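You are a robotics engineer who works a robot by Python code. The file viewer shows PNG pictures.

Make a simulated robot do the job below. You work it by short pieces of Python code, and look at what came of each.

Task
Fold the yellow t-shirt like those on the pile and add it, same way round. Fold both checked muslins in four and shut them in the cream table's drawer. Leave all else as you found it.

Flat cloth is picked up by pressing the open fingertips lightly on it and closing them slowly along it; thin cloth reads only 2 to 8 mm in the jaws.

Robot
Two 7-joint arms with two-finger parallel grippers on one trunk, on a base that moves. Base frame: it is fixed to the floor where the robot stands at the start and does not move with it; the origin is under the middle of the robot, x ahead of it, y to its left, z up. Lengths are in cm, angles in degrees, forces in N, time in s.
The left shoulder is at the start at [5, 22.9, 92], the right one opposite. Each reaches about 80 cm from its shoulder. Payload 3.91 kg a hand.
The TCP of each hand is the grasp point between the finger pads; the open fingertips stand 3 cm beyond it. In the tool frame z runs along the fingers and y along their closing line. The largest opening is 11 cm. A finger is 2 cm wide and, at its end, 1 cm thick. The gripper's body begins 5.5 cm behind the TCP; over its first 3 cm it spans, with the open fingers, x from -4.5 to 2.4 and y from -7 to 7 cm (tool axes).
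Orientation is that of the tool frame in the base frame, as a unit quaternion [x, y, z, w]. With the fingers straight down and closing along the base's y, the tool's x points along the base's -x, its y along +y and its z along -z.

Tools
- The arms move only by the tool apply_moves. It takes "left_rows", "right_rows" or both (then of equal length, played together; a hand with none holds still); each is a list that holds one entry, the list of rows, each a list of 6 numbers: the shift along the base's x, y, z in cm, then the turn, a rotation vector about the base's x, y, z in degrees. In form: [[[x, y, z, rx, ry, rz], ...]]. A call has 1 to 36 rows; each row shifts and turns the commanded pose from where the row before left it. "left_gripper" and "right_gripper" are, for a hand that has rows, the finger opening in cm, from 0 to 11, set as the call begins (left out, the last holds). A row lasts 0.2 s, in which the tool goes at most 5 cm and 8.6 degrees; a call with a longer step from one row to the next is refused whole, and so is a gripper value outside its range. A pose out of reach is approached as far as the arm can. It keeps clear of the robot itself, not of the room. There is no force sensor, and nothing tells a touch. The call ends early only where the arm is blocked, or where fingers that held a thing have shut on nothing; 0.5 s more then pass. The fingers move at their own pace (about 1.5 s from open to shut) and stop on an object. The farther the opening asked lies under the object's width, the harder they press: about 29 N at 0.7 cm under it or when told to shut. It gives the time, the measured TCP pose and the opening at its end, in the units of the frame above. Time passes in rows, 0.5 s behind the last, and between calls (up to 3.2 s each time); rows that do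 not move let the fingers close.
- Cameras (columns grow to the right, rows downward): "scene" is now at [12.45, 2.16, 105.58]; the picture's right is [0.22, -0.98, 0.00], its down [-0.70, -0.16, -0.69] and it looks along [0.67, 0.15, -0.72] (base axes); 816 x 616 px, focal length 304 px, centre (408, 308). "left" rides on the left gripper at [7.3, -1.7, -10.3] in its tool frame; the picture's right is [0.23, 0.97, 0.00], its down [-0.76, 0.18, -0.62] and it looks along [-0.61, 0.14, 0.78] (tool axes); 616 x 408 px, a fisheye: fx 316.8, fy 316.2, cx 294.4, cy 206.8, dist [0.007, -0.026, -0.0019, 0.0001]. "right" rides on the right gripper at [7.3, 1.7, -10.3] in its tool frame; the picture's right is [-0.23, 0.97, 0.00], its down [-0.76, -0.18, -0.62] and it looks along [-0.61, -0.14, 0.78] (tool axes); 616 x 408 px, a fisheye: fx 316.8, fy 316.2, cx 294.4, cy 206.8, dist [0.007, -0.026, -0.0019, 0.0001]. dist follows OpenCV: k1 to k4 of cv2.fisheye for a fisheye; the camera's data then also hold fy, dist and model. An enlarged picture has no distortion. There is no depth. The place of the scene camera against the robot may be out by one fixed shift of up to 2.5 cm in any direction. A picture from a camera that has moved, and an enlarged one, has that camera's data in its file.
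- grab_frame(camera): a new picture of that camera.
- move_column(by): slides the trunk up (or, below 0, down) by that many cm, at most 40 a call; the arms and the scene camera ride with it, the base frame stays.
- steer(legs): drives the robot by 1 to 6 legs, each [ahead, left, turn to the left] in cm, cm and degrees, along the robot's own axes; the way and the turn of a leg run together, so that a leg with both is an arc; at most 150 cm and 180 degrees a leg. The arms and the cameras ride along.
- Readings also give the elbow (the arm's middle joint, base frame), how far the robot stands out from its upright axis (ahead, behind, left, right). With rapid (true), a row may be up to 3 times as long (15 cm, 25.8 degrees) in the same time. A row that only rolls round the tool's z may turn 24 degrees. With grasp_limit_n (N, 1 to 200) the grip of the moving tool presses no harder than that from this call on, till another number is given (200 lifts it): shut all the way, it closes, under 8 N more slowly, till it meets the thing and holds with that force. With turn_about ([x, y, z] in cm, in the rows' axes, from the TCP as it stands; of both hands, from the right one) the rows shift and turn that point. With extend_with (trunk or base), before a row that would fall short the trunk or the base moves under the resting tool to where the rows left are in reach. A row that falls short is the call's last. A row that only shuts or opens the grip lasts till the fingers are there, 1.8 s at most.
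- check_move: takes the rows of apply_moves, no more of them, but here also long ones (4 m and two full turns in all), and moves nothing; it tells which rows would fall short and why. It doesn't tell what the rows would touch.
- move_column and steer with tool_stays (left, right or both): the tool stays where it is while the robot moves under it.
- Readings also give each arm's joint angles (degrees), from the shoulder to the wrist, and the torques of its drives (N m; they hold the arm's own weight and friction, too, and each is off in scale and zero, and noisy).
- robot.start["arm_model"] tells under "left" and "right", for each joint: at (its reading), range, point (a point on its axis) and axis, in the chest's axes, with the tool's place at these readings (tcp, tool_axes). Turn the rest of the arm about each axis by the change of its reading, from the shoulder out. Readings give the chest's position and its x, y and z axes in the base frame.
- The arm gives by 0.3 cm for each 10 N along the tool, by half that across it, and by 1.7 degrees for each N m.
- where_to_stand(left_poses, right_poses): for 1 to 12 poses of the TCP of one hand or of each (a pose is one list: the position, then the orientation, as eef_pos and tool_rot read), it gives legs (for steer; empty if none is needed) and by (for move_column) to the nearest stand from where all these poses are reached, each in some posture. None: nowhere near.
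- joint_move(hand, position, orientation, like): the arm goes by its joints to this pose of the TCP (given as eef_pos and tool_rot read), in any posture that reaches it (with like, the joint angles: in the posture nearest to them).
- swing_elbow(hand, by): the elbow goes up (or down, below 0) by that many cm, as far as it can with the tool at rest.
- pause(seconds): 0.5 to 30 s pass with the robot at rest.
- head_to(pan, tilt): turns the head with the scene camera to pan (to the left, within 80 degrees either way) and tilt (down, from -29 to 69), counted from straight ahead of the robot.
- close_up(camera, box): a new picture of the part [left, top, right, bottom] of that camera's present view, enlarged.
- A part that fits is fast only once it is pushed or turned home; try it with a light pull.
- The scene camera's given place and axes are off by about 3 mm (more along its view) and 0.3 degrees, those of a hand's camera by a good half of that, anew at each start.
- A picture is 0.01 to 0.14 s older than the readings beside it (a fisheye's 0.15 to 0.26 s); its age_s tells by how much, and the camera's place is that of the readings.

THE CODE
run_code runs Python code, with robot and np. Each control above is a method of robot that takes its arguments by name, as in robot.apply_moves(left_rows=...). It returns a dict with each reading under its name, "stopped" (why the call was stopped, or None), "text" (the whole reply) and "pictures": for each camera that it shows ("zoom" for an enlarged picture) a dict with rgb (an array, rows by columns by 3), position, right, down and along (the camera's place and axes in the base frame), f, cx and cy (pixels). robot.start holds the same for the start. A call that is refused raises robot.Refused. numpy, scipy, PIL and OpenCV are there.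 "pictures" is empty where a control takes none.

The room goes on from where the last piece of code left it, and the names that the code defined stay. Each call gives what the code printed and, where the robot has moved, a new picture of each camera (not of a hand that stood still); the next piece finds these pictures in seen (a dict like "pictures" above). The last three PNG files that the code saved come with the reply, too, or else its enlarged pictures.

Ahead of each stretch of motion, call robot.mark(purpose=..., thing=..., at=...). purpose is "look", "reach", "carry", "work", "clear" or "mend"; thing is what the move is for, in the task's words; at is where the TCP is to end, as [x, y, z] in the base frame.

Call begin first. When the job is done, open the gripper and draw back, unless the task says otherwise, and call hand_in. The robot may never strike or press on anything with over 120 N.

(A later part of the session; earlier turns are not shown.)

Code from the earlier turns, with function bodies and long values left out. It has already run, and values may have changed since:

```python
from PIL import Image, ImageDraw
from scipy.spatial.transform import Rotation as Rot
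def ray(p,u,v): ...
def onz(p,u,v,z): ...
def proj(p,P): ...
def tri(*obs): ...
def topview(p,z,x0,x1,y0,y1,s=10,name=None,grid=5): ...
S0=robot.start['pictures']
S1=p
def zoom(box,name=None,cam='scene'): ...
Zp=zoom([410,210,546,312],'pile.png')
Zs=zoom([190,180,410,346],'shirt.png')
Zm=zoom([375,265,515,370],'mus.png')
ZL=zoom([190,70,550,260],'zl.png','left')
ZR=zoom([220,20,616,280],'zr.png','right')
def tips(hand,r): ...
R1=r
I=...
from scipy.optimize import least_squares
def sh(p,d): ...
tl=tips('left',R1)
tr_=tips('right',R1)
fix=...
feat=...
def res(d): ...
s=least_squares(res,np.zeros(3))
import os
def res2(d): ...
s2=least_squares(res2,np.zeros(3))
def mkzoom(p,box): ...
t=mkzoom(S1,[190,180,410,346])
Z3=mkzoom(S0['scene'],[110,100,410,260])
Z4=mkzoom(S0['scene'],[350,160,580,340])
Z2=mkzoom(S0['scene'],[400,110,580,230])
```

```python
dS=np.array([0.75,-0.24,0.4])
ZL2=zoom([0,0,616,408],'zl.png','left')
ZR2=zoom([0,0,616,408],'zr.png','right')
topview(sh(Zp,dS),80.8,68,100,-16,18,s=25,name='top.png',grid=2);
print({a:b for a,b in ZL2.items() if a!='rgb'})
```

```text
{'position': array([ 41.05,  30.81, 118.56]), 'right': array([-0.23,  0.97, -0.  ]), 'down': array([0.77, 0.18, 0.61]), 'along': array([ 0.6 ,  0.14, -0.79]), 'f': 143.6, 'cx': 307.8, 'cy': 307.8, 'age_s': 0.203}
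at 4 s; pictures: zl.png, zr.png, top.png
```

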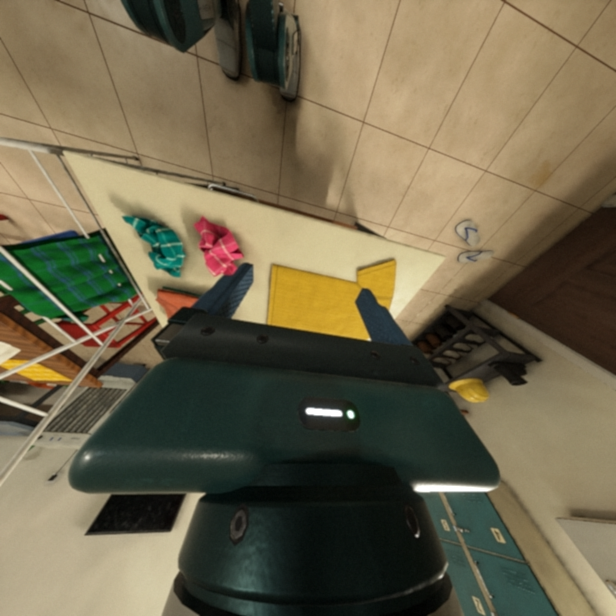

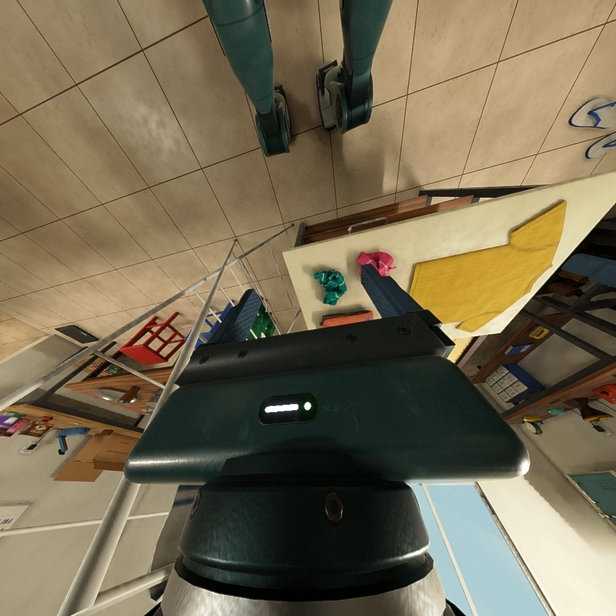

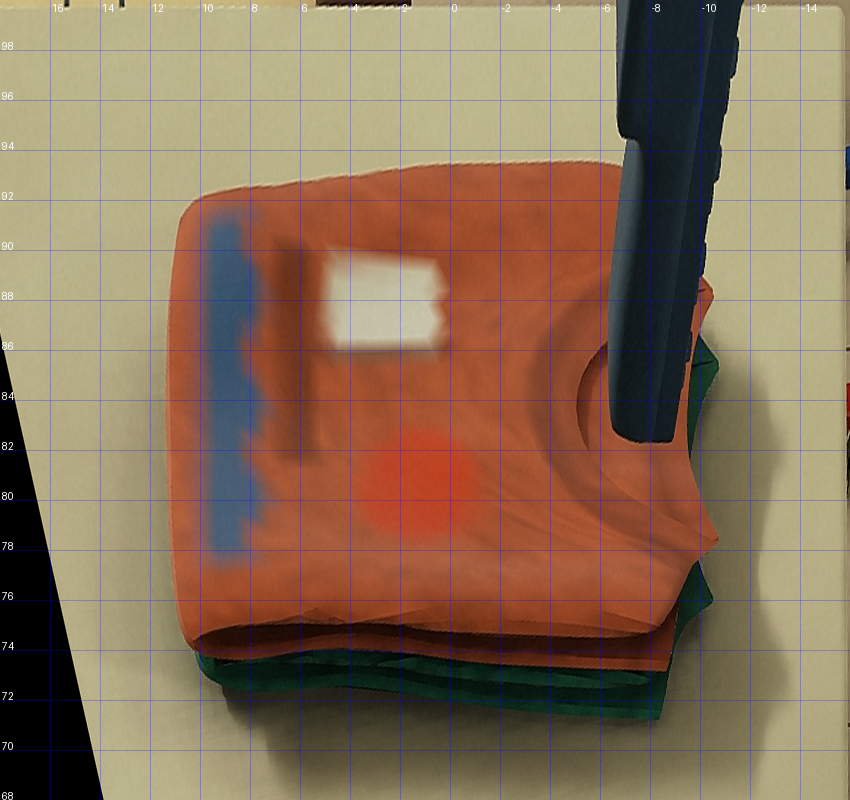

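```python
print('knee',tri((ZL2,262,80),(ZR2,350,132)))
print('foot',tri((ZL2,290,100),(ZR2,328,128)), onz(ZR2,328,128,2), onz(ZL2,290,100,2))
print('knee R', ray(ZR2,277,155), ray(S0['scene'],345,503))
o,d=ray(S0['scene'],345,503)
for z in (30,40,50,60): print(z,onz(S0['scene'],345,503,z), onz(ZR2,277,155,z))
print('shelves',tri((S0['scene'],503,399),(S0['right'],284,89)), tri((S0['scene'],480,446),(S0['right'],288,57)))
print('handle',tri((sh(Z4,dS),50,505),(S0['right'],516,82)),tri((sh(Z4,dS),285,545),(S0['right'],430,89)))
def quat(yaw=0,tilt=0,roll=0):
    # fingers down, closing along y; tilt: fingers lean forward (about y), roll about x, yaw about z
    R=Rot.from_euler('z',yaw,degrees=True)*Rot.from_euler('x',roll,degrees=True)*Rot.from_euler('y',-tilt,degrees=True)*Rot.from_quat([0,1,0,0])
    return R
print(quat(0,30).as_matrix())
for t in (0,20,35):
    q=list(quat(0,t).as_quat())
    for xs,xh in((97,90),(86,79)):
        w=robot.where_to_stand(left_poses=[[xs,56,80]+q],right_poses=[[xh,27,80]+q])
        print(t,xs,w['text'])
```

```text
knee (array([20.13, 12.37, 48.63]), [0.68, 0.68])
foot (array([ 6.79, 12.73, -3.37]), [0.83, 0.83]) [ 8.7 11.7  2. ] [ 7.51 13.71  2.  ]
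knee R (array([ 33.7 ,  -6.13, 124.69]), array([-0.17, -0.1 , -0.98])) (array([ 12.45,   2.16, 105.58]), array([ 0.15,  0.21, -0.97]))
30 [23.86 18.53 30.  ] [ 16.95 -16.17  30.  ]
40 [22.35 16.37 40.  ] [ 18.72 -15.11  40.  ]
50 [20.84 14.2  50.  ] [ 20.49 -14.05  50.  ]
60 [19.33 12.03 60.  ] [ 22.26 -12.99  60.  ]
shelves (array([ 52.63, -12.73,  35.58]), [0.2, 0.2]) (array([ 51.57, -12.08,   6.13]), [0.27, 0.27])
handle (array([45.4 , 17.36, 69.91]), [0.15, 0.15]) (array([45.4 ,  5.83, 69.78]), [0.1, 0.1])
[[-0.87  0.    0.5 ]
 [ 0.    1.    0.  ]
 [-0.5   0.   -0.87]]
0 97 legs: None
by: None
0 86 legs: None
by: None
20 97 legs: None
by: None
20 86 legs: None
by: None
35 97 legs: None
by: None
35 86 legs: [[15.0, 37.5, 0.0]]
by: -20.0
at 4 s; pictures: scene
```

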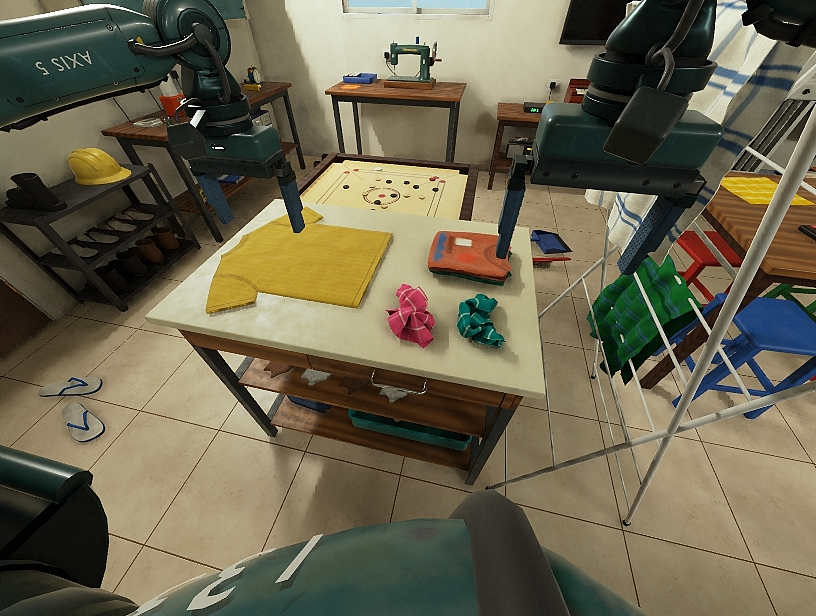

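```python
from scipy.spatial.transform import Slerp
ST={}
CMD={}
def upd(r,sync=False):
    global ST
    if 'left_eef_pos' in r:
        ST=r
        if sync or r.get('stopped'):
            for h in('left','right'):
                CMD[h]=(np.array(r[h+'_eef_pos'],float),Rot.from_quat(r[h+'_tool_rot']))
    return r
def ypr(R):
    M=R.as_matrix();return 'y=%s z=%s'%(M[:,1],M[:,2])
def show(r=None):
    r=r or ST
    print('t',r['clock'],'stopped',r['stopped'],'base',r['robot x, y, heading'],'chest',r['chest position'],'out',r['stands out'])
    for h in('left','right'):
        P=np.array(r[h+'_eef_pos'])
        print(h,P,'err',P-CMD[h][0],'rot err',np.degrees((Rot.from_quat(r[h+'_tool_rot'])*CMD[h][1].inv()).as_rotvec()),'gap',r[h+'_finger_gap'],'elbow',r[h+'_elbow'],'\n   q',r[h+'_joint angles'],'tq',r[h+'_joint torques'])
def torows(h,poses):
    P,R=CMD[h];rows=[]
    for p,r_ in poses:
        rows.append([float(a) for a in list(np.array(p)-P)+list(np.degrees((r_*R.inv()).as_rotvec()))]);P,R=np.array(p,float),r_
    return rows
def path(h,way,n,ease=True):
    # smooth path through way points [(pos,rot)], n rows
    from scipy.interpolate import PchipInterpolator
    W=[CMD[h]]+[(np.array(p,float),r_) for p,r_ in way]
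    L=[0]
    for a,b in zip(W[:-1],W[1:]):
        L.append(L[-1]+max(np.linalg.norm(b[0]-a[0]),np.degrees((b[1]*a[1].inv()).magnitude())*0.55,1e-3))
    L=np.array(L)/L[-1]
    f=PchipInterpolator(L,np.array([w[0] for w in W]));sl=Slerp(L,Rot.concatenate([w[1] for w in W]))
    t=np.arange(1,n+1)/n
    if ease: t=0.6*t+0.4*(0.5-0.5*np.cos(np.pi*t))
    t=np.clip(t,0,1)
    return [(f(a),sl(a)) for a in t]
def autopath(ways,v=4.0,w=8.2,nmin=1):
    for n in range(nmin,200):
        out={h:path(h,wy,n) for h,wy in ways.items()}
        ok=True
        for h,ps in out.items():
            rw=np.array(torows(h,ps))
            if np.linalg.norm(rw[:,:3],axis=1).max()>v or np.linalg.norm(rw[:,3:],axis=1).max()>w: ok=False
        if ok: return out
def check(ps):
    return robot.check_move(**{h+'_rows':[torows(h,p)] for h,p in ps.items()})['text']
def play(ps,grip=None,quiet=False,**kw):
    n=len(next(iter(ps.values())))
    for i in range(0,n,36):
        a={h+'_rows':[torows(h,p[i:i+36])] for h,p in ps.items()}
        if grip and i==0:
            for h,g in grip.items(): a[h+'_gripper']=g
        r=robot.apply_moves(**a,**kw)
        for h,p in ps.items():
            q=p[i:i+36][-1];CMD[h]=(np.array(q[0],float),q[1])
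        if r['stopped']:
            print('STOPPED',r['text']);upd(r);return r
        upd(r)
    if not quiet: show(r)
    return r
def go(grip=None,v=4.0,nmin=1,quiet=False,kw={},**ways):
    return play(autopath(ways,v=v,nmin=nmin),grip,quiet,**kw)
def hold(hs,n=1): return {h:[CMD[h]]*n for h in hs}
def scene(): return sh(robot.grab_frame(camera='scene')['pictures']['scene'],dcur())
def dcur():
    return Rot.from_euler('z',ST['robot x, y, heading'][2],degrees=True).apply(dS)
def zoomP(P,half,name=None,cam='scene'):
    p=scene() if cam=='scene' else robot.grab_frame(camera=cam)['pictures'][cam]
    u,v=proj(p,P);H,W=p['rgb'].shape[:2]
    a=half*W/H if cam=='scene' else half
    l=int(np.clip(u-a,0,max(0,W-2*a)));t=int(np.clip(v-half,0,max(0,H-2*half)))
    z=zoom([l,t,min(W,l+2*a),min(H,t+2*half)],name,cam)
    return sh(z,dcur()) if cam=='scene' else z
robot.mark(purpose="reach", thing="yellow t-shirt", at=[60,73,108])
r=upd(robot.steer(legs=[[12,41,0]]),True);show()
r=upd(robot.head_to(pan=4,tilt=52),True)
p=scene();topview(p,77.8,40,110,-20,80,s=10,name='top.png');
```

```text
t 7.9 stopped None base [11.81, 40.87, 0.2] chest [11.77, 40.78, 116.07] out [53.0, 30.0, 54.0, 42.0]
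left [ 59.86  73.55 108.26] err [0. 0. 0.] rot err [0. 0. 0.] gap 11.02 elbow [34.09, 88.41, 123.3] 
   q [113.9, 55.8, -103.3, 90.2, -76.2, 96.9, -146.2] tq [12.43, -3.0, 6.2, -0.97, -0.08, -0.01, 0.1]
right [ 52.7   33.2  114.36] err [0. 0. 0.] rot err [0. 0. 0.] gap 11.02 elbow [43.12, 5.31, 127.12] 
   q [112.6, 27.8, -86.2, 99.1, -67.4, 100.3, -105.9] tq [12.24, 0.86, 4.23, -0.05, -0.1, -0.29, 0.06]
at 9 s; pictures: scene, right, left, top.png
```

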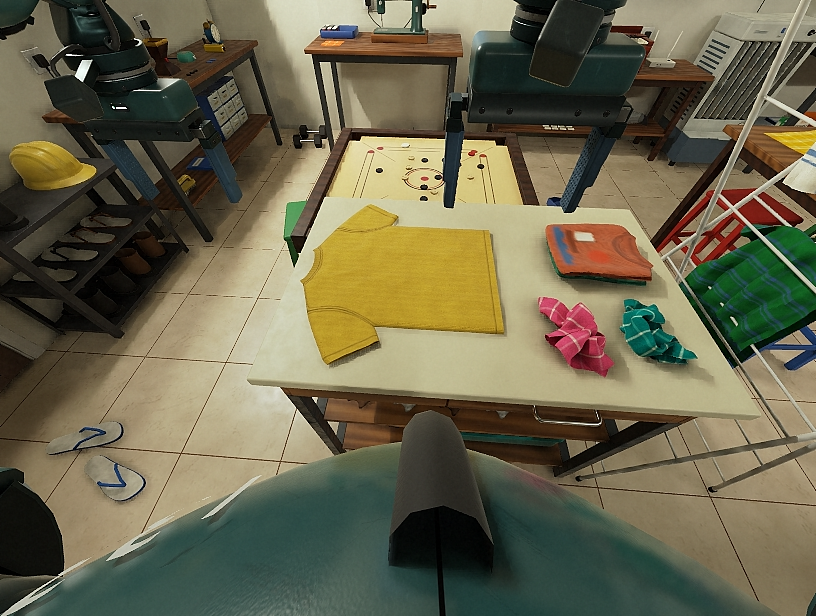

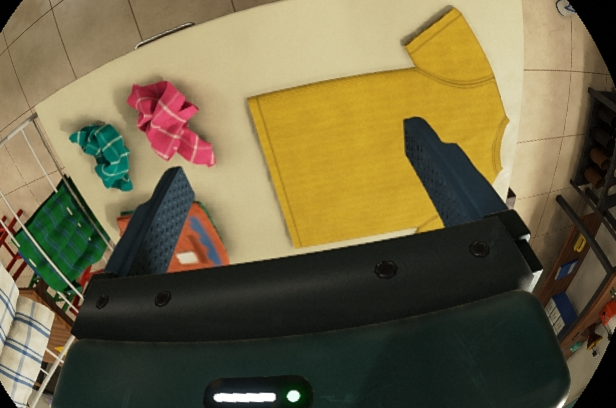

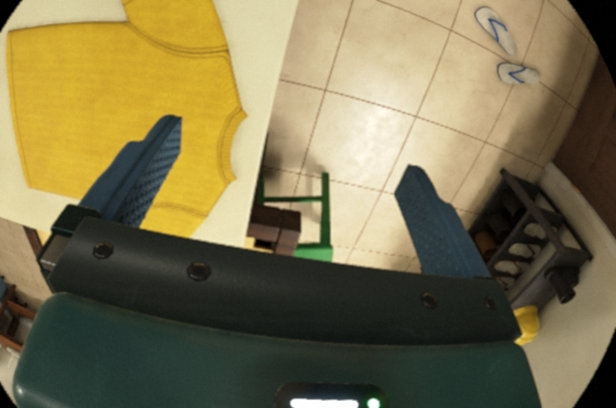

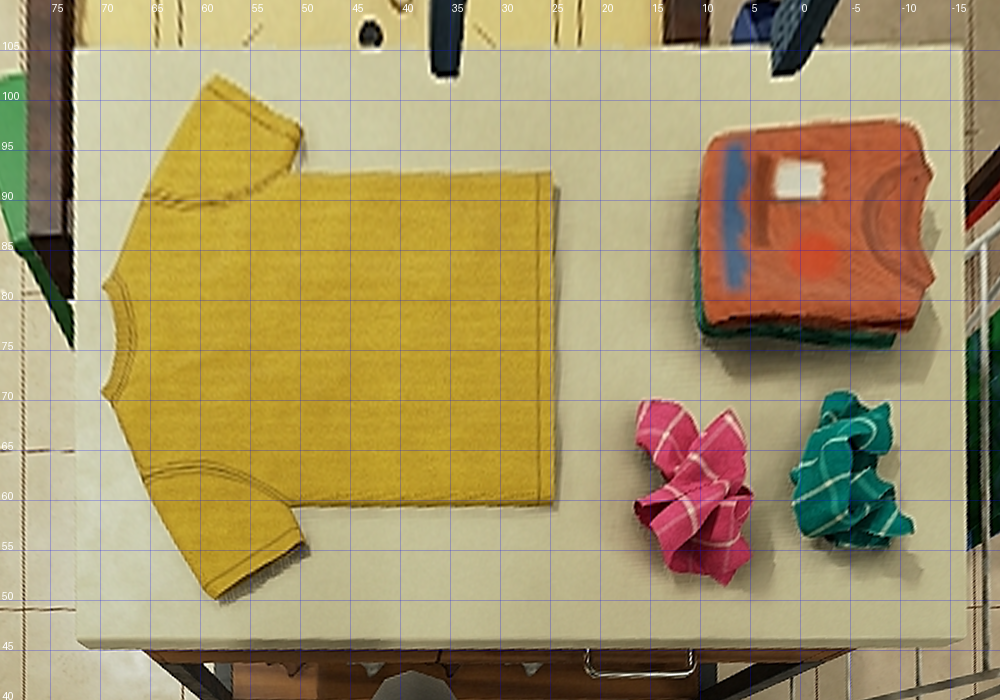

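```python
H2=dict(seen)
Zs2=sh(zoom([280,190,530,378],'shirt.png'),dS)
Zp2=sh(zoom([535,205,665,303],'pile.png'),dS)
ZR3=zoom([230,0,530,260],'zr.png','right')
```

```text
at 9 s; pictures: shirt.png, pile.png, zr.png
```

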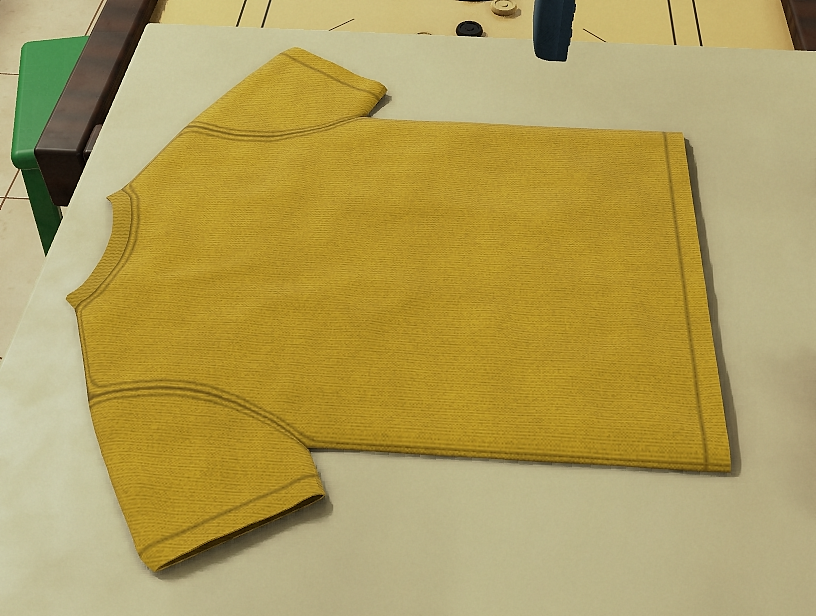

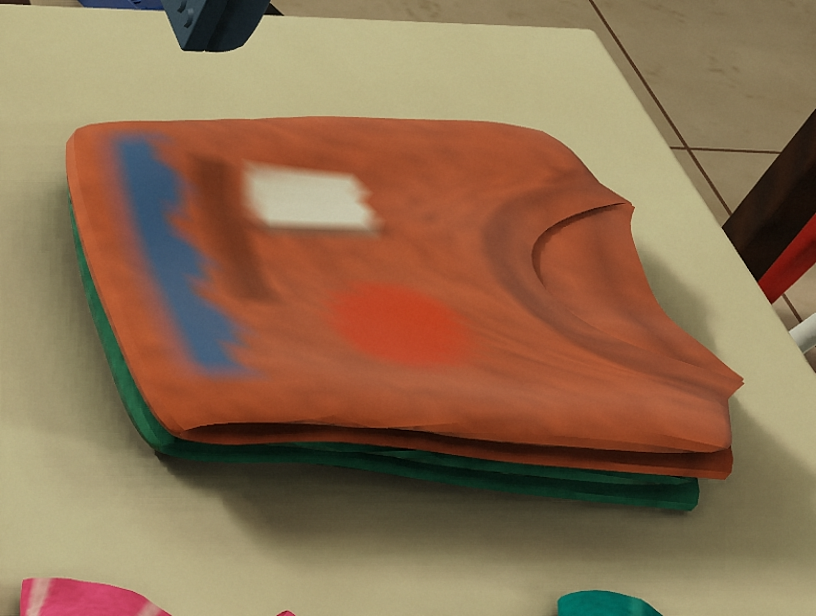

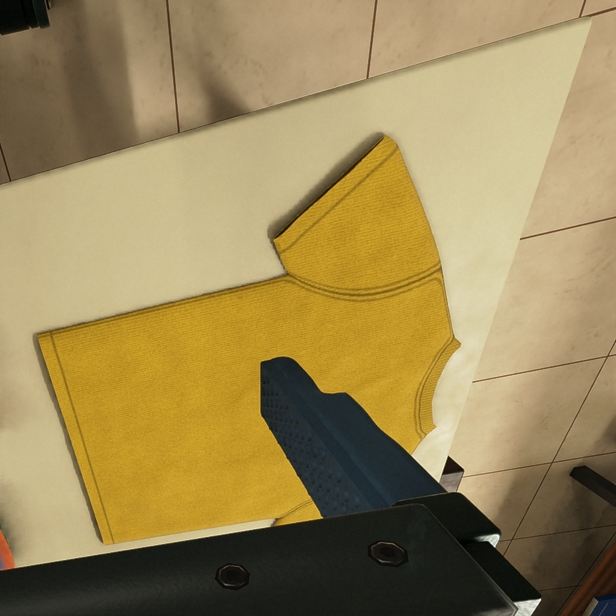

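```python
F={'hemN':[(730,470),(37,335)],'hemF':[(682,132),(104,543)],'tipN':[(155,571),(385,134)],'slN':[(324,494),(274,239)],'pitN':[(308,447),(288,274)],'colN':[(66,296),(461,345)],'colF':[(106,197),(434,428)]}
for k,(a,b) in F.items():
    print(k,tri((Zs2,*a),(ZR3,*b)),'scene',onz(Zs2,*a,77.9),'R',onz(ZR3,*b,77.9), 'RR',tri((ZR3,*b),feat[k][[i for i,o in enumerate(feat[k]) if o[0] is ZR][0]]) if k in feat else '')
print('far sleeve',onz(Zs2,296,47,77.9),onz(Zs2,387,87,77.9),onz(Zs2,368,117,77.9))
print('table corners',onz(p,247,380,77.3),onz(p,760,417,77.3),onz(Zs2,146,24,77.3),onz(Zp2,595,30,77.3))
for z in(118,112,105,95): print(z,onz(p,428,412,z))
print('pile',tri((Zp2,743,382),(sh(Zp,dS),616,357)),tri((Zp2,634,207),(sh(Zp,dS),610,226)),tri((Zp2,258,224),(sh(Zp,dS),270,207)),tri((Zp2,697,509),(sh(Zp,dS),559,460)))
```

```text
hemN (array([59.32, 24.58, 77.95]), [0.11, 0.11]) scene [59.37 24.68 77.9 ] R [59.31 24.46 77.9 ] RR (array([59.25, 24.57, 78.57]), [0.13, 0.13])
hemF (array([92.61, 24.53, 77.78]), [0.17, 0.17]) scene [92.52 24.72 77.9 ] R [92.43 24.4  77.9 ] RR 
tipN (array([49.74, 58.26, 78.34]), [0.09, 0.09]) scene [49.91 58.31 77.9 ] R [49.82 58.58 77.9 ] RR (array([49.87, 57.67, 79.57]), [0.21, 0.21])
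slN (array([55.61, 49.37, 78.21]), [0.07, 0.07]) scene [55.76 49.36 77.9 ] R [55.71 49.54 77.9 ] RR (array([55.66, 49.21, 78.83]), [0.16, 0.16])
pitN (array([59.15, 50.89, 77.91]), [0.08, 0.08]) scene [59.11 50.82 77.9 ] R [59.19 50.97 77.9 ] RR (array([59.02, 50.6 , 78.89]), [0.12, 0.12])
colN (array([70.97, 70.01, 77.7 ]), [0.17, 0.17]) scene [70.63 69.73 77.9 ] R [70.98 70.05 77.9 ] RR (array([70.69, 69.76, 78.29]), [0.07, 0.07])
colF (array([82.7 , 70.58, 76.58]), [0.12, 0.12]) scene [81.1  69.72 77.9 ] R [81.79 69.74 77.9 ] RR (array([81.05, 69.21, 78.58]), [0.17, 0.17])
far sleeve [102.12  58.15  77.9 ] [96.8  49.45 77.9 ] [92.54 50.63 77.9 ]
table corners [46.02 72.43 77.3 ] [ 46.09 -16.75  77.3 ] [105.65  72.82  77.3 ] [105.91 -17.06  77.3 ]
118 [ 28.38  40.86 118.  ]
112 [ 30.49  40.62 112.  ]
105 [ 32.95  40.34 105.  ]
95 [36.46 39.95 95.  ]
pile (array([ 79.01, -10.84,  80.38]), [0.02, 0.02]) (array([ 88.9 , -10.69,  80.37]), [0.0, 0.0]) (array([85.9 ,  4.92, 81.03]), [0.03, 0.03]) (array([74.84, -9.07, 77.84]), [0.05, 0.05])
at 9 s; pictures: none, as the robot has not moved
```

```python
TZ=77.3
def ori(yaw=0,tilt=0,roll=0):
    # yaw about z first; then lean in base axes: tilt>0 fingers point to +x, roll>0 fingers point to +y
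    return Rot.from_euler('x',roll,degrees=True)*Rot.from_euler('y',-tilt,degrees=True)*Rot.from_euler('z',yaw,degrees=True)*Rot.from_quat([0,1,0,0])
def tp(x,y,z,yaw=0,tilt=0,roll=0):
    R=ori(yaw,tilt,roll);return (np.array([x,y,z],float)-3*R.as_matrix()[:,2],R)
print(ori(0,0,30).as_matrix()[:,2],ori(90,30,0).as_matrix()[:,2])
def sim(seq,off=(0,0,0)):
    # seq: list of dict hand->pose, one long row each
    o=np.array(off,float)
    ps={h:[(s[h][0]-o,s[h][1]) for s in seq] for h in seq[0]}
    return check(ps)
n=np.array([0.84,0.54]);gL=np.array([52.7,53.8])+2.3*n
print(gL)
seq=[{'left':tp(57,63,92,60),'right':tp(58,30,92,-45)},
{'left':tp(*gL,80,123),'right':tp(61.6,26.6,80,-90)},
{'left':tp(*gL,77.5,123),'right':tp(61.6,26.6,77.5,-90)},
{'left':tp(43.5,56,80,123),'right':tp(50.5,26.6,78.7,-90)},
{'left':tp(53.9,56,87,90),'right':tp(53.9,26.6,81,-90,-10)},
{'left':tp(63.9,56,79.5,57,-25),'right':tp(56.8,26.6,79.3,-90,-40)}]
for off in [(0,0,0),(0,0,-8),(6,0,0),(10,0,0)]:
    print(off,sim(seq,off))
```

```text
[ 0.    0.5  -0.87] [ 0.5   0.   -0.87]
[54.63 55.04]
(0, 0, 0) every row is in reach
(0, 0, -8) every row is in reach
(6, 0, 0) every row is in reach
(10, 0, 0) every row is in reach
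at 9 s; pictures: scene
```

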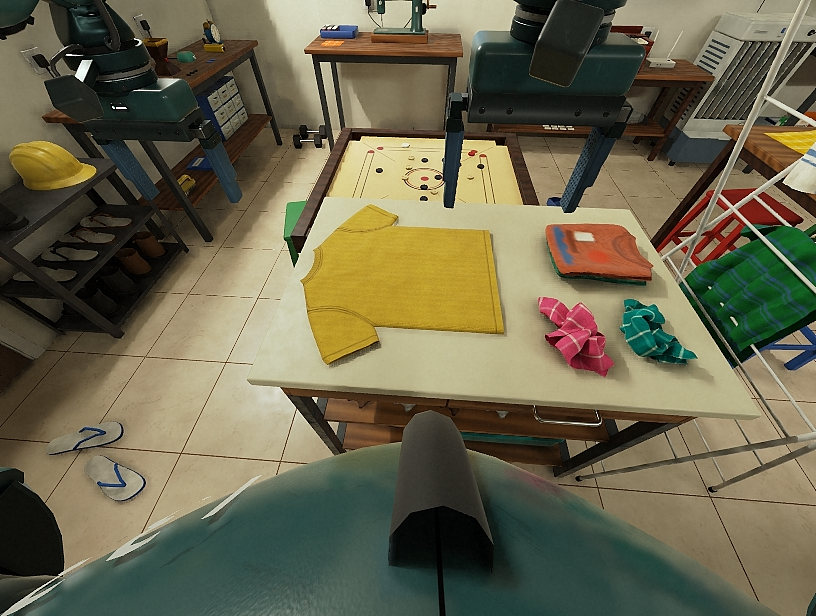

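```python
robot.mark(purpose="reach", thing="yellow t-shirt", at=[54.6,55,82.5])
r=go(left=[tp(55.5,57,87,105),tp(*gL,79.6,123)],right=[tp(60.8,27.5,88,-75),tp(61.6,26.7,79.6,-90)],grip={'left':4.0,'right':4.0})
Z=zoomP([58,41,79],110,'z.png')
```

```text
t 13.2 stopped None base [11.82, 40.89, 0.2] chest [11.78, 40.82, 116.05] out [55.0, 30.0, 45.0, 44.0]
left [54.61 55.01 82.56] err [-0.02 -0.03 -0.04] rot err [0.21 0.15 0.03] gap 3.98 elbow [43.7, 79.1, 115.61] 
   q [91.2, 32.6, -118.7, 101.8, -95.1, 62.6, 12.9] tq [13.27, -0.23, 5.92, 0.14, -0.15, -0.13, -0.02]
right [61.55 26.68 82.6 ] err [-0.05 -0.02  0.  ] rot err [ 0.    0.   -0.16] gap 3.98 elbow [44.69, 4.5, 112.92] 
   q [85.0, 29.4, -109.3, 84.8, -92.6, 67.9, -32.8] tq [14.3, 0.29, 5.3, 1.38, -0.19, -0.27, 0.13]
at 13 s; pictures: scene, right, left, z.png
```

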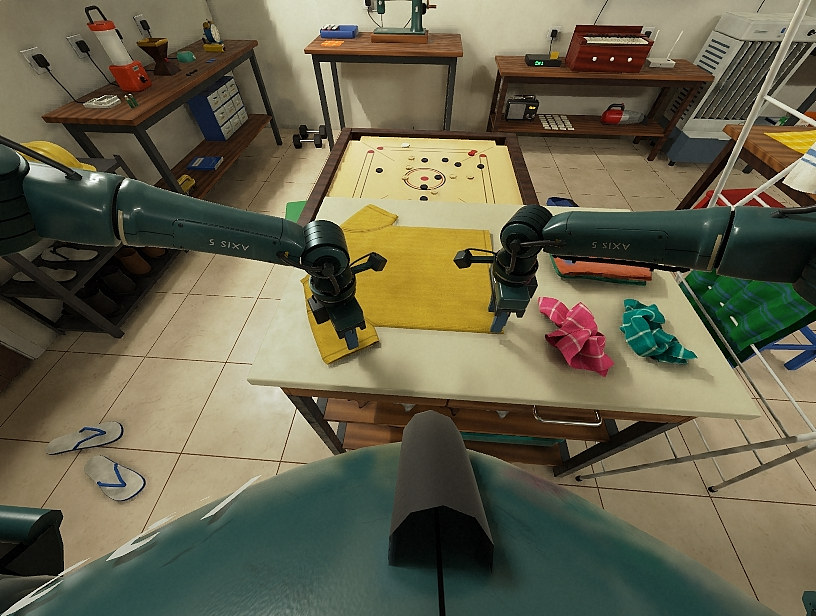

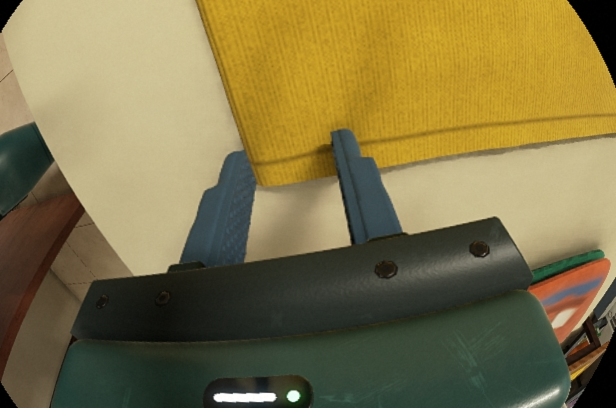

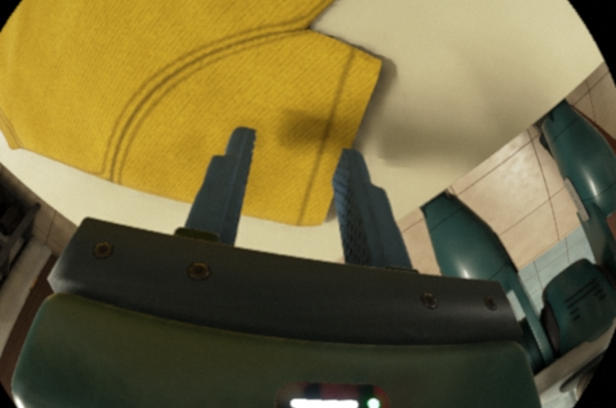

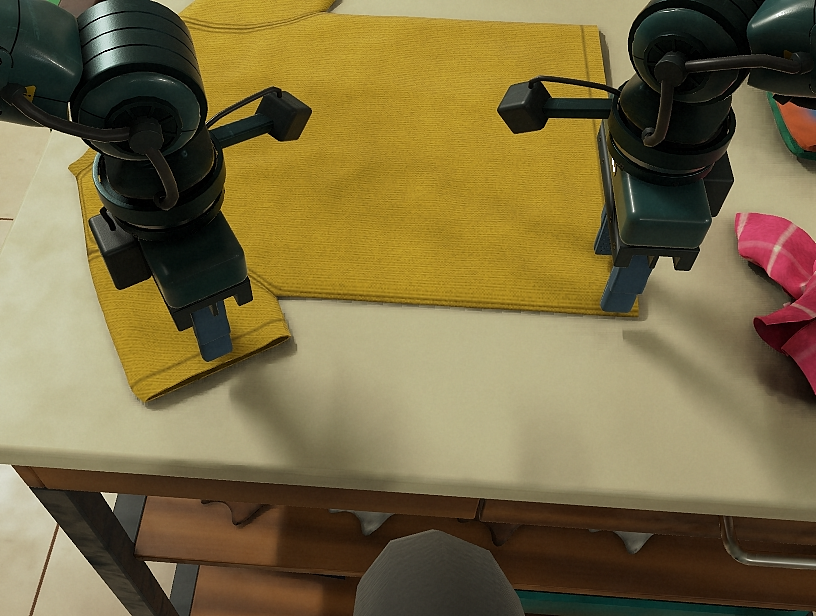

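```python
print('hemN',tri((seen['right'],258,186),(Zs2,730,470)),tri((seen['right'],258,186),(ZR3,37,335)),tri((seen['right'],258,186),(ZR,279,443)), onz(seen['right'],258,186,77.9))
print('slN',tri((seen['left'],382,59),(Zs2,324,494)),tri((seen['left'],382,59),(ZL,281,287)),onz(seen['left'],382,59,78.1))
print('tipN',tri((seen['left'],323,225),(Zs2,155,571)),tri((seen['left'],323,225),(ZL,390,256)),onz(seen['left'],323,225,78.1))
print('pitN',tri((seen['left'],309,28),(Zs2,308,447)),tri((seen['left'],309,28),(ZL,280,317)),onz(seen['left'],309,28,77.9))
for h in('left','right'):
    print(h,[proj(seen[h],t).round() for t in tips(h,ST)])
```

```text
hemN (array([59.01, 24.78, 78.52]), [0.11, 0.11]) (array([59.07, 24.66, 78.61]), [0.05, 0.05]) (array([59.2 , 24.61, 78.62]), [0.18, 0.18]) [58.84 24.25 77.9 ]
slN (array([55.22, 49.06, 78.84]), [0.16, 0.16]) (array([54.95, 48.88, 77.97]), [0.03, 0.03]) [55.01 48.86 78.1 ]
tipN (array([49.47, 57.77, 78.57]), [0.31, 0.31]) (array([49.2 , 57.81, 78.3 ]), [0.22, 0.22]) [49.16 57.67 78.1 ]
pitN (array([58.41, 50.51, 78.95]), [0.11, 0.11]) (array([58.33, 50.43, 77.82]), [0.02, 0.02]) [58.32 50.45 77.9 ]
left [array([339., 147.]), array([358., 151.]), array([345., 184.]), array([327., 181.]), array([255., 129.]), array([234., 125.]), array([229., 162.]), array([249., 165.])]
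right [array([331., 128.]), array([352., 124.]), array([358., 161.]), array([338., 165.]), array([248., 146.]), array([228., 151.]), array([241., 184.]), array([260., 180.])]
at 13 s; pictures: none, as the robot has not moved
```

```python
AM=robot.start['arm_model']
def fk(h,q):
    m=AM[h];R=np.eye(3);t=np.zeros(3);pts=[];axs=[]
    for i in range(7):
        a=np.array(m['axis'][i]);a=a/np.linalg.norm(a);p_=np.array(m['point'][i])
        pts.append(R@p_+t);axs.append(R@a)
        Ri=Rot.from_rotvec(a*np.radians(q[i]-m['at'][i])).as_matrix()
        t=R@(p_-Ri@p_)+t;R=R@Ri
    return R@np.array(m['tcp'])+t,R@np.array(m['tool_axes']).T,np.array(pts),np.array(axs)
def jac(h,r):
    P,R,pts,axs=fk(h,r[h+'_joint angles']);C=np.array(r['chest axes']).T
    return (C@np.cross(axs,(P-pts)/100).T).T
def fz(h,r,r0):
    J=jac(h,r)[:,2];dt=np.array(r[h+'_joint torques'])-np.array(r0[h+'_joint torques'])
    return -float(J@dt/(J@J))
print(fk('left',ST['left_joint angles'])[0]+ST['chest position'], jac('left',ST)[:,2], jac('right',ST)[:,2])
gL=np.array([54.15,54.7]);gR=np.array([61.4,26.6])
robot.mark(purpose="reach", thing="yellow t-shirt", at=[54.2,54.7,80.7])
r0=ST
for z in (78.7,78.3,78.0,77.7):
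    r=play({'left':[tp(*gL,z,123)],'right':[tp(*gR,z,-90)]},quiet=True)
    f=[fz(h,r,r0) for h in('left','right')]
    print(z,[(np.array(r[h+'_eef_pos'])-CMD[h][0]) for h in('left','right')],np.round(f,1),r['left_joint torques'][:4],r['right_joint torques'][:4])
    if max(f)>8: break
```

```text
[54.68 54.77 82.58] [ 0.38  0.    0.28  0.01  0.    0.   -0.  ] [ 0.45 -0.01  0.29  0.01 -0.   -0.   -0.  ]
78.7 [array([ 0.02, -0.09, -0.03]), array([0.  , 0.04, 0.02])] [-0.1  0.5] [13.35, 0.18, 5.85, 0.59] [14.43, 0.78, 4.66, 1.93]
78.3 [array([ 0.01, -0.04,  0.  ]), array([0.01, 0.03, 0.08])] [-0.   2.2] [13.34, -0.27, 5.82, 0.34] [13.66, 0.3, 4.1, 1.84]
78.0 [array([-0.04, -0.06,  0.01]), array([0.03, 0.05, 0.33])] [0.3 7.8] [13.28, -0.31, 5.6, 0.68] [11.0, -0.68, 2.7, 1.29]
77.7 [array([-0.04, -0.06,  0.25]), array([0.03, 0.06, 0.63])] [ 5.7 10.4] [10.98, 0.21, 4.49, 0.89] [10.02, 1.14, 1.69, 1.47]
at 16 s; pictures: scene, right, left
```

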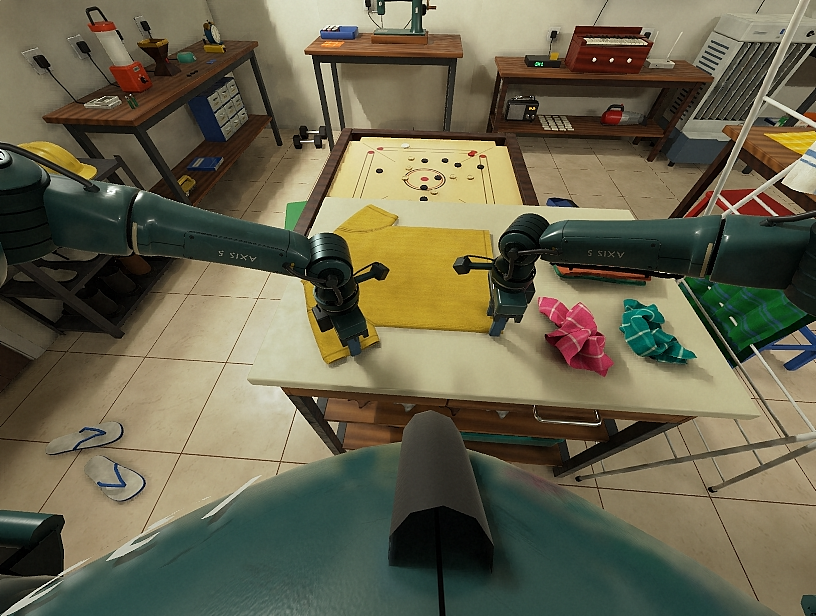

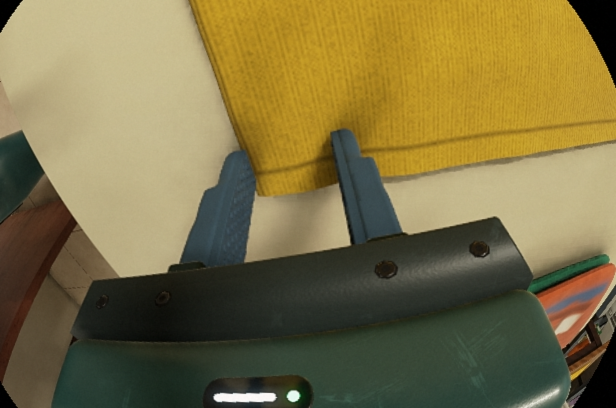

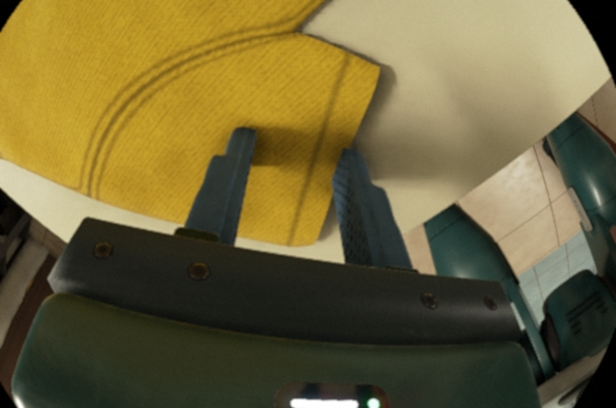

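```python
ZC={'left':77.95,'right':78.33}
robot.mark(purpose="work", thing="yellow t-shirt", at=[54.2,54.7,80.7])
r=play({'left':[tp(*gL,77.75,123)]*6,'right':[tp(*gR,78.1,-90)]*6},grip={'left':0,'right':0},grasp_limit_n=7)
Z=zoomP([58,41,79],110,'z.png')
```

```text
t 18.2 stopped None base [11.82, 40.89, 0.2] chest [11.72, 40.83, 116.05] out [55.0, 30.0, 45.0, 44.0]
left [54.14 54.65 80.96] err [-0.01 -0.05  0.21] rot err [-0.21 -0.15 -0.23] gap 0.48 elbow [43.8, 78.79, 114.59] 
   q [89.1, 31.9, -119.2, 101.2, -97.2, 61.0, 13.9] tq [12.33, -0.18, 4.27, 0.84, -0.11, 0.12, 0.08]
right [61.47 26.67 81.38] err [0.07 0.07 0.28] rot err [ 0.08 -0.24 -0.16] gap 0.54 elbow [44.71, 4.73, 112.19] 
   q [83.5, 29.1, -109.6, 83.9, -93.6, 66.7, -33.1] tq [10.86, 0.64, 3.24, 1.53, 0.06, -0.14, 0.05]
at 19 s; pictures: scene, right, left, z.png
```

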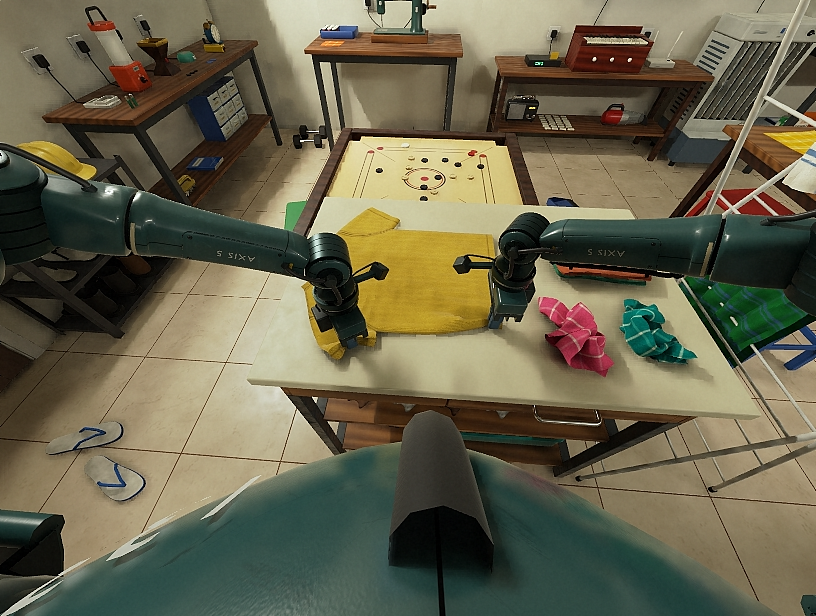

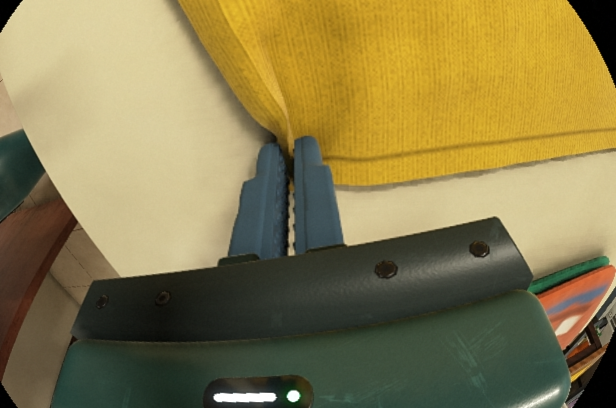

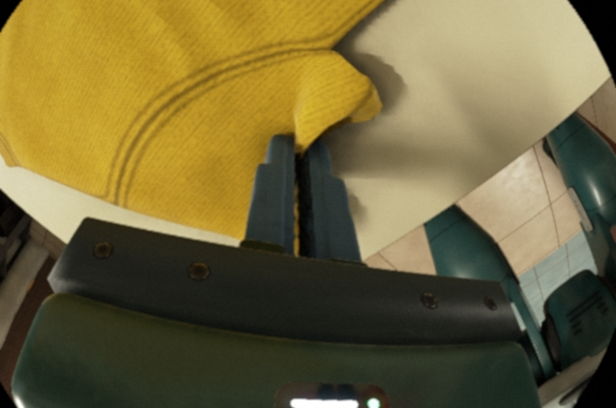

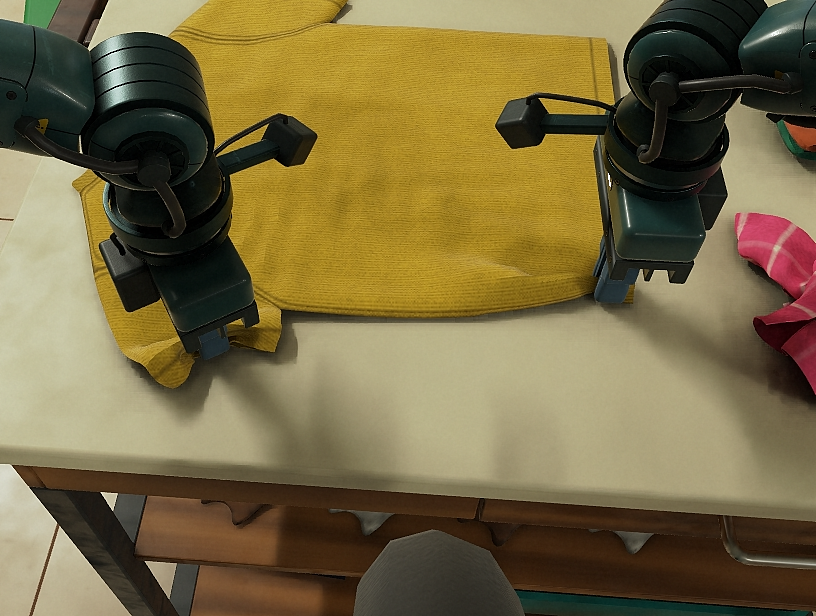

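```python
robot.mark(purpose="work", thing="yellow t-shirt", at=[43.3,55,83])
r=go(left=[tp(53,54.8,79.4,123),tp(43.3,55.2,80.2,118)],right=[tp(60.3,26.6,79.0,-90),tp(50.5,26.6,79.2,-90)],v=2.0,kw=dict(grasp_limit_n=20))
p=scene();topview(p,78.3,38,108,10,80,s=12,name='top.png');
```

```text
t 20.6 stopped None base [11.82, 40.89, 0.2] chest [11.77, 40.84, 116.1] out [44.0, 30.0, 48.0, 48.0]
left [43.25 55.18 83.19] err [-0.05 -0.02 -0.01] rot err [-0.   -0.    0.15] gap 0.37 elbow [41.9, 81.91, 115.89] 
   q [92.1, 38.6, -122.9, 126.1, -108.5, 63.9, 29.3] tq [10.5, -0.72, 5.06, 1.15, 0.05, 0.02, 0.01]
right [50.47 26.63 82.25] err [-0.03  0.03  0.05] rot err [ 0.   -0.16 -0.  ] gap 0.44 elbow [42.31, 0.31, 113.42] 
   q [85.6, 38.3, -113.6, 111.5, -103.9, 67.0, -12.9] tq [11.51, -0.04, 4.2, 2.09, -0.07, -0.14, 0.08]
at 21 s; pictures: scene, right, left, top.png
```

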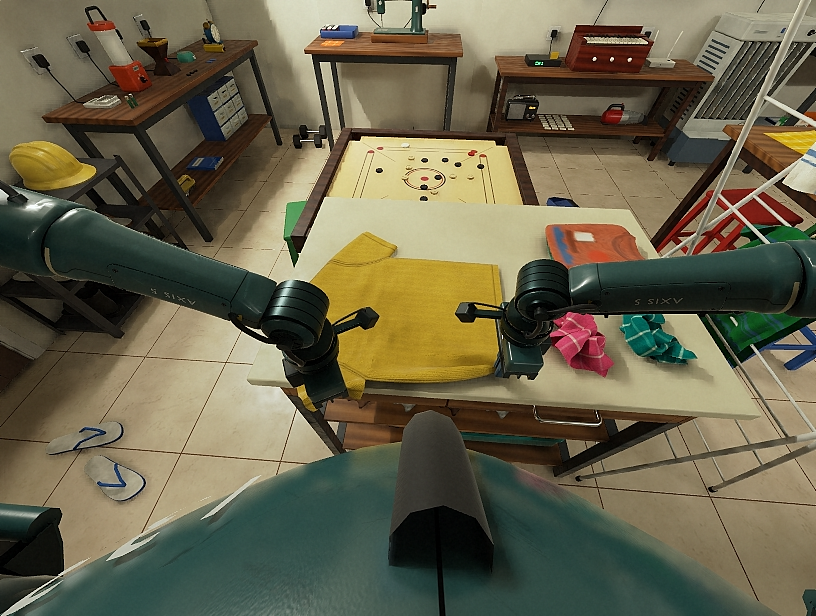

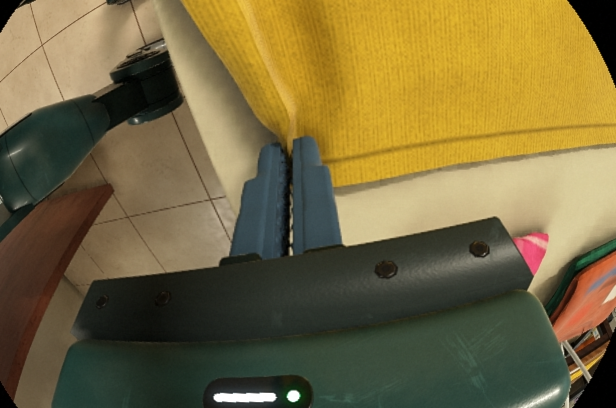

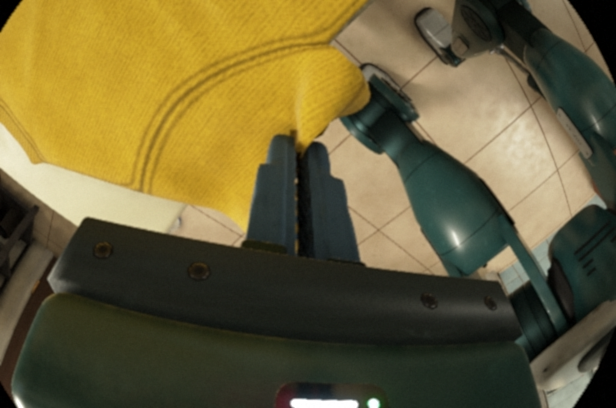

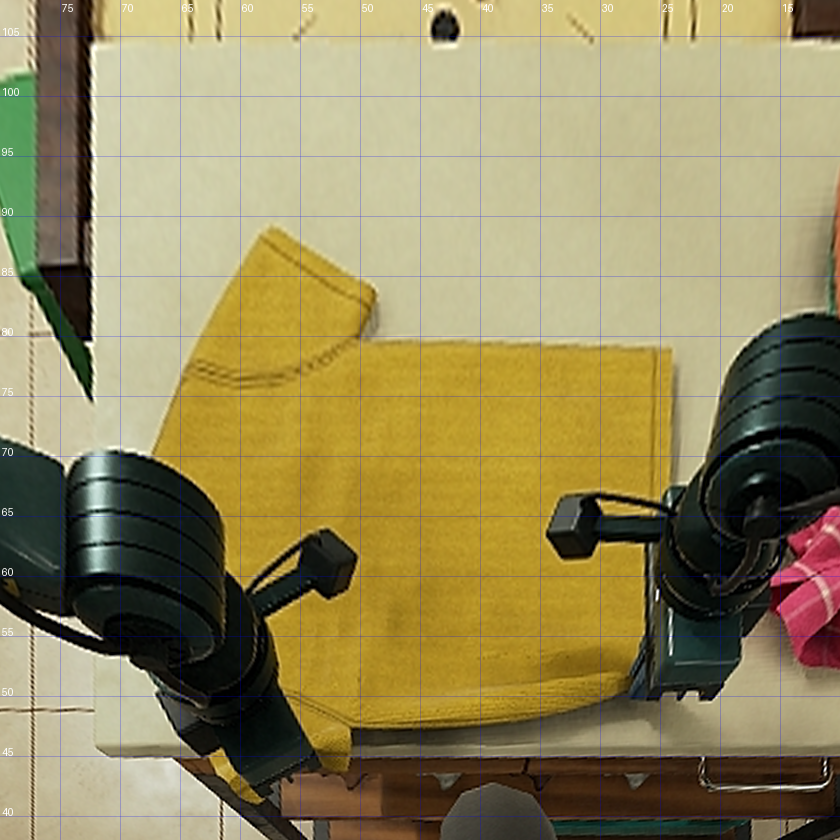

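```python
robot.mark(purpose="work", thing="yellow t-shirt", at=[65.5,55.3,83])
aL=[tp(46.5,55.3,84.6,108,0),tp(54.3,55.4,87.4,90,-8),tp(61.2,55.4,85.0,70,-18),tp(64.2,55.4,80.4,59,-25)]
aR=[tp(51.4,26.5,80.5,-90,-4),tp(53.7,26.4,81.4,-90,-16),tp(55.9,26.4,80.9,-90,-30),tp(56.9,26.4,80.1,-90,-40)]
def syncpath(ways,ns):
    from scipy.interpolate import PchipInterpolator
    out={};T=np.concatenate([[0],np.cumsum(ns)])
    for h,wy in ways.items():
        W=[CMD[h]]+list(wy)
        f=PchipInterpolator(T,np.array([w[0] for w in W]));sl=Slerp(T,Rot.concatenate([w[1] for w in W]))
        out[h]=[(f(t),sl(t)) for t in range(1,T[-1]+1)]
    return out
ps=syncpath({'left':aL,'right':aR},[3,3,4,4])
c=check(ps);print(c)
if 'every row' in c:
    r=play(ps)
    Z=zoomP([60,43,79],120,'z.png')
```

```text
every row is in reach
t 24.2 stopped None base [11.82, 40.89, 0.2] chest [11.76, 40.82, 116.13] out [68.0, 30.0, 32.0, 35.0]
left [65.5  55.32 83.11] err [ 0.03 -0.08 -0.01] rot err [-0.09  0.2  -0.17] gap 0.37 elbow [46.99, 65.69, 109.91] 
   q [79.6, 6.8, -108.7, 32.6, -68.2, 93.6, -97.4] tq [18.01, 0.75, 3.0, -0.74, -0.05, 0.31, 0.09]
right [58.81 26.43 82.37] err [-0.02  0.03 -0.03] rot err [-0.13 -0.23 -0.12] gap 0.41 elbow [46.59, 13.11, 108.51] 
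   q [76.6, 12.7, -106.6, 44.2, -64.6, 101.4, -59.3] tq [15.85, 0.61, 2.48, 1.36, 0.05, 0.27, 0.14]
at 24 s; pictures: scene, right, left, z.png
```

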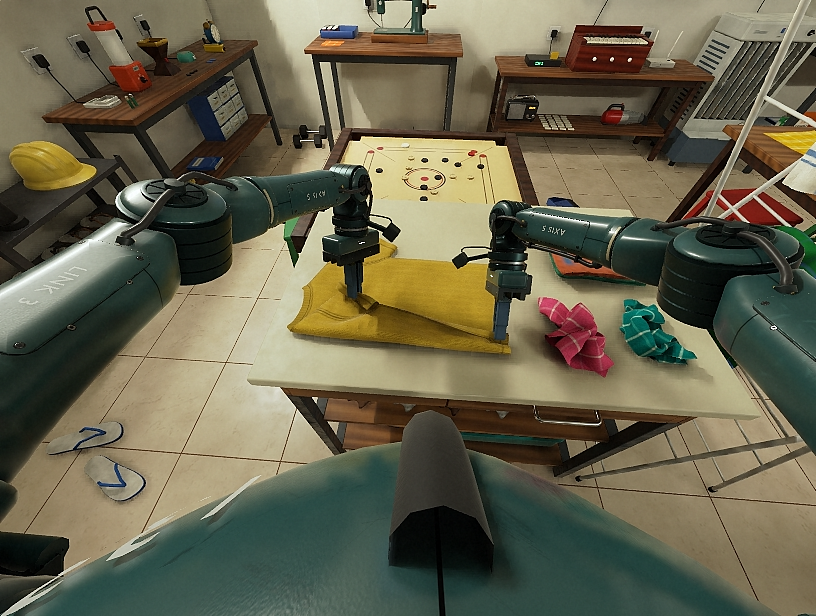

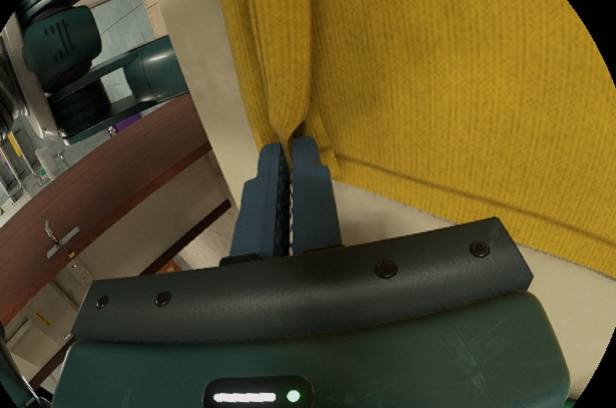

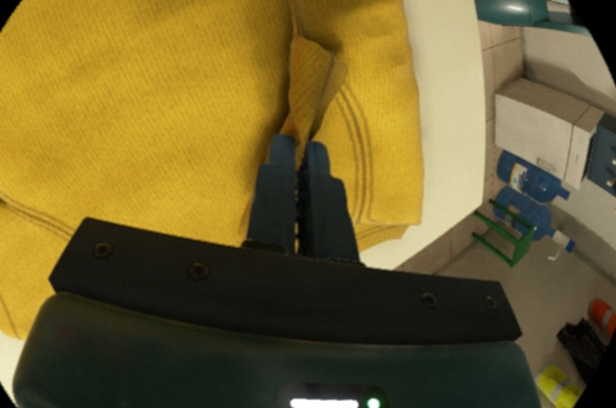

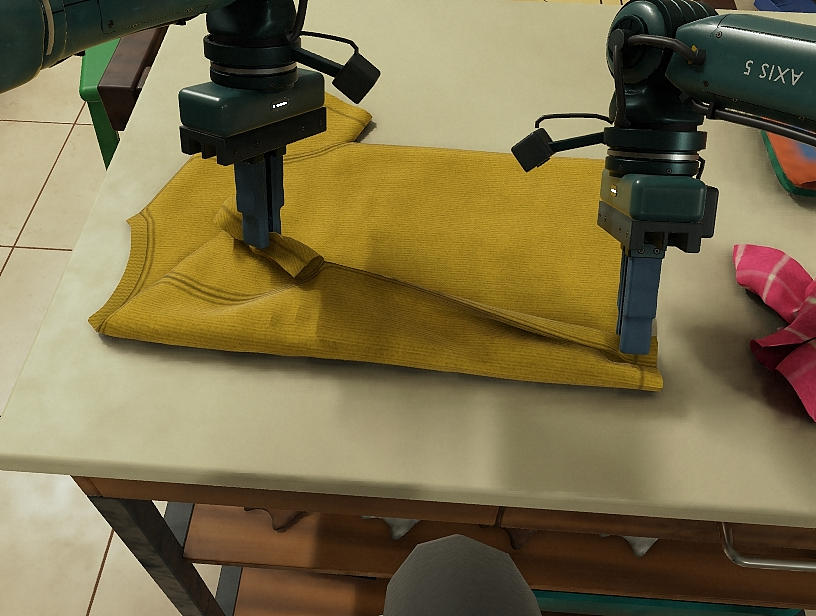

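```python
topview(Z,78.5,46,92,18,74,s=16,name='top.png',grid=2);
a=zoom([200,0,440,240],'zl.png','left')
```

```text
at 24 s; pictures: top.png, zl.png
```

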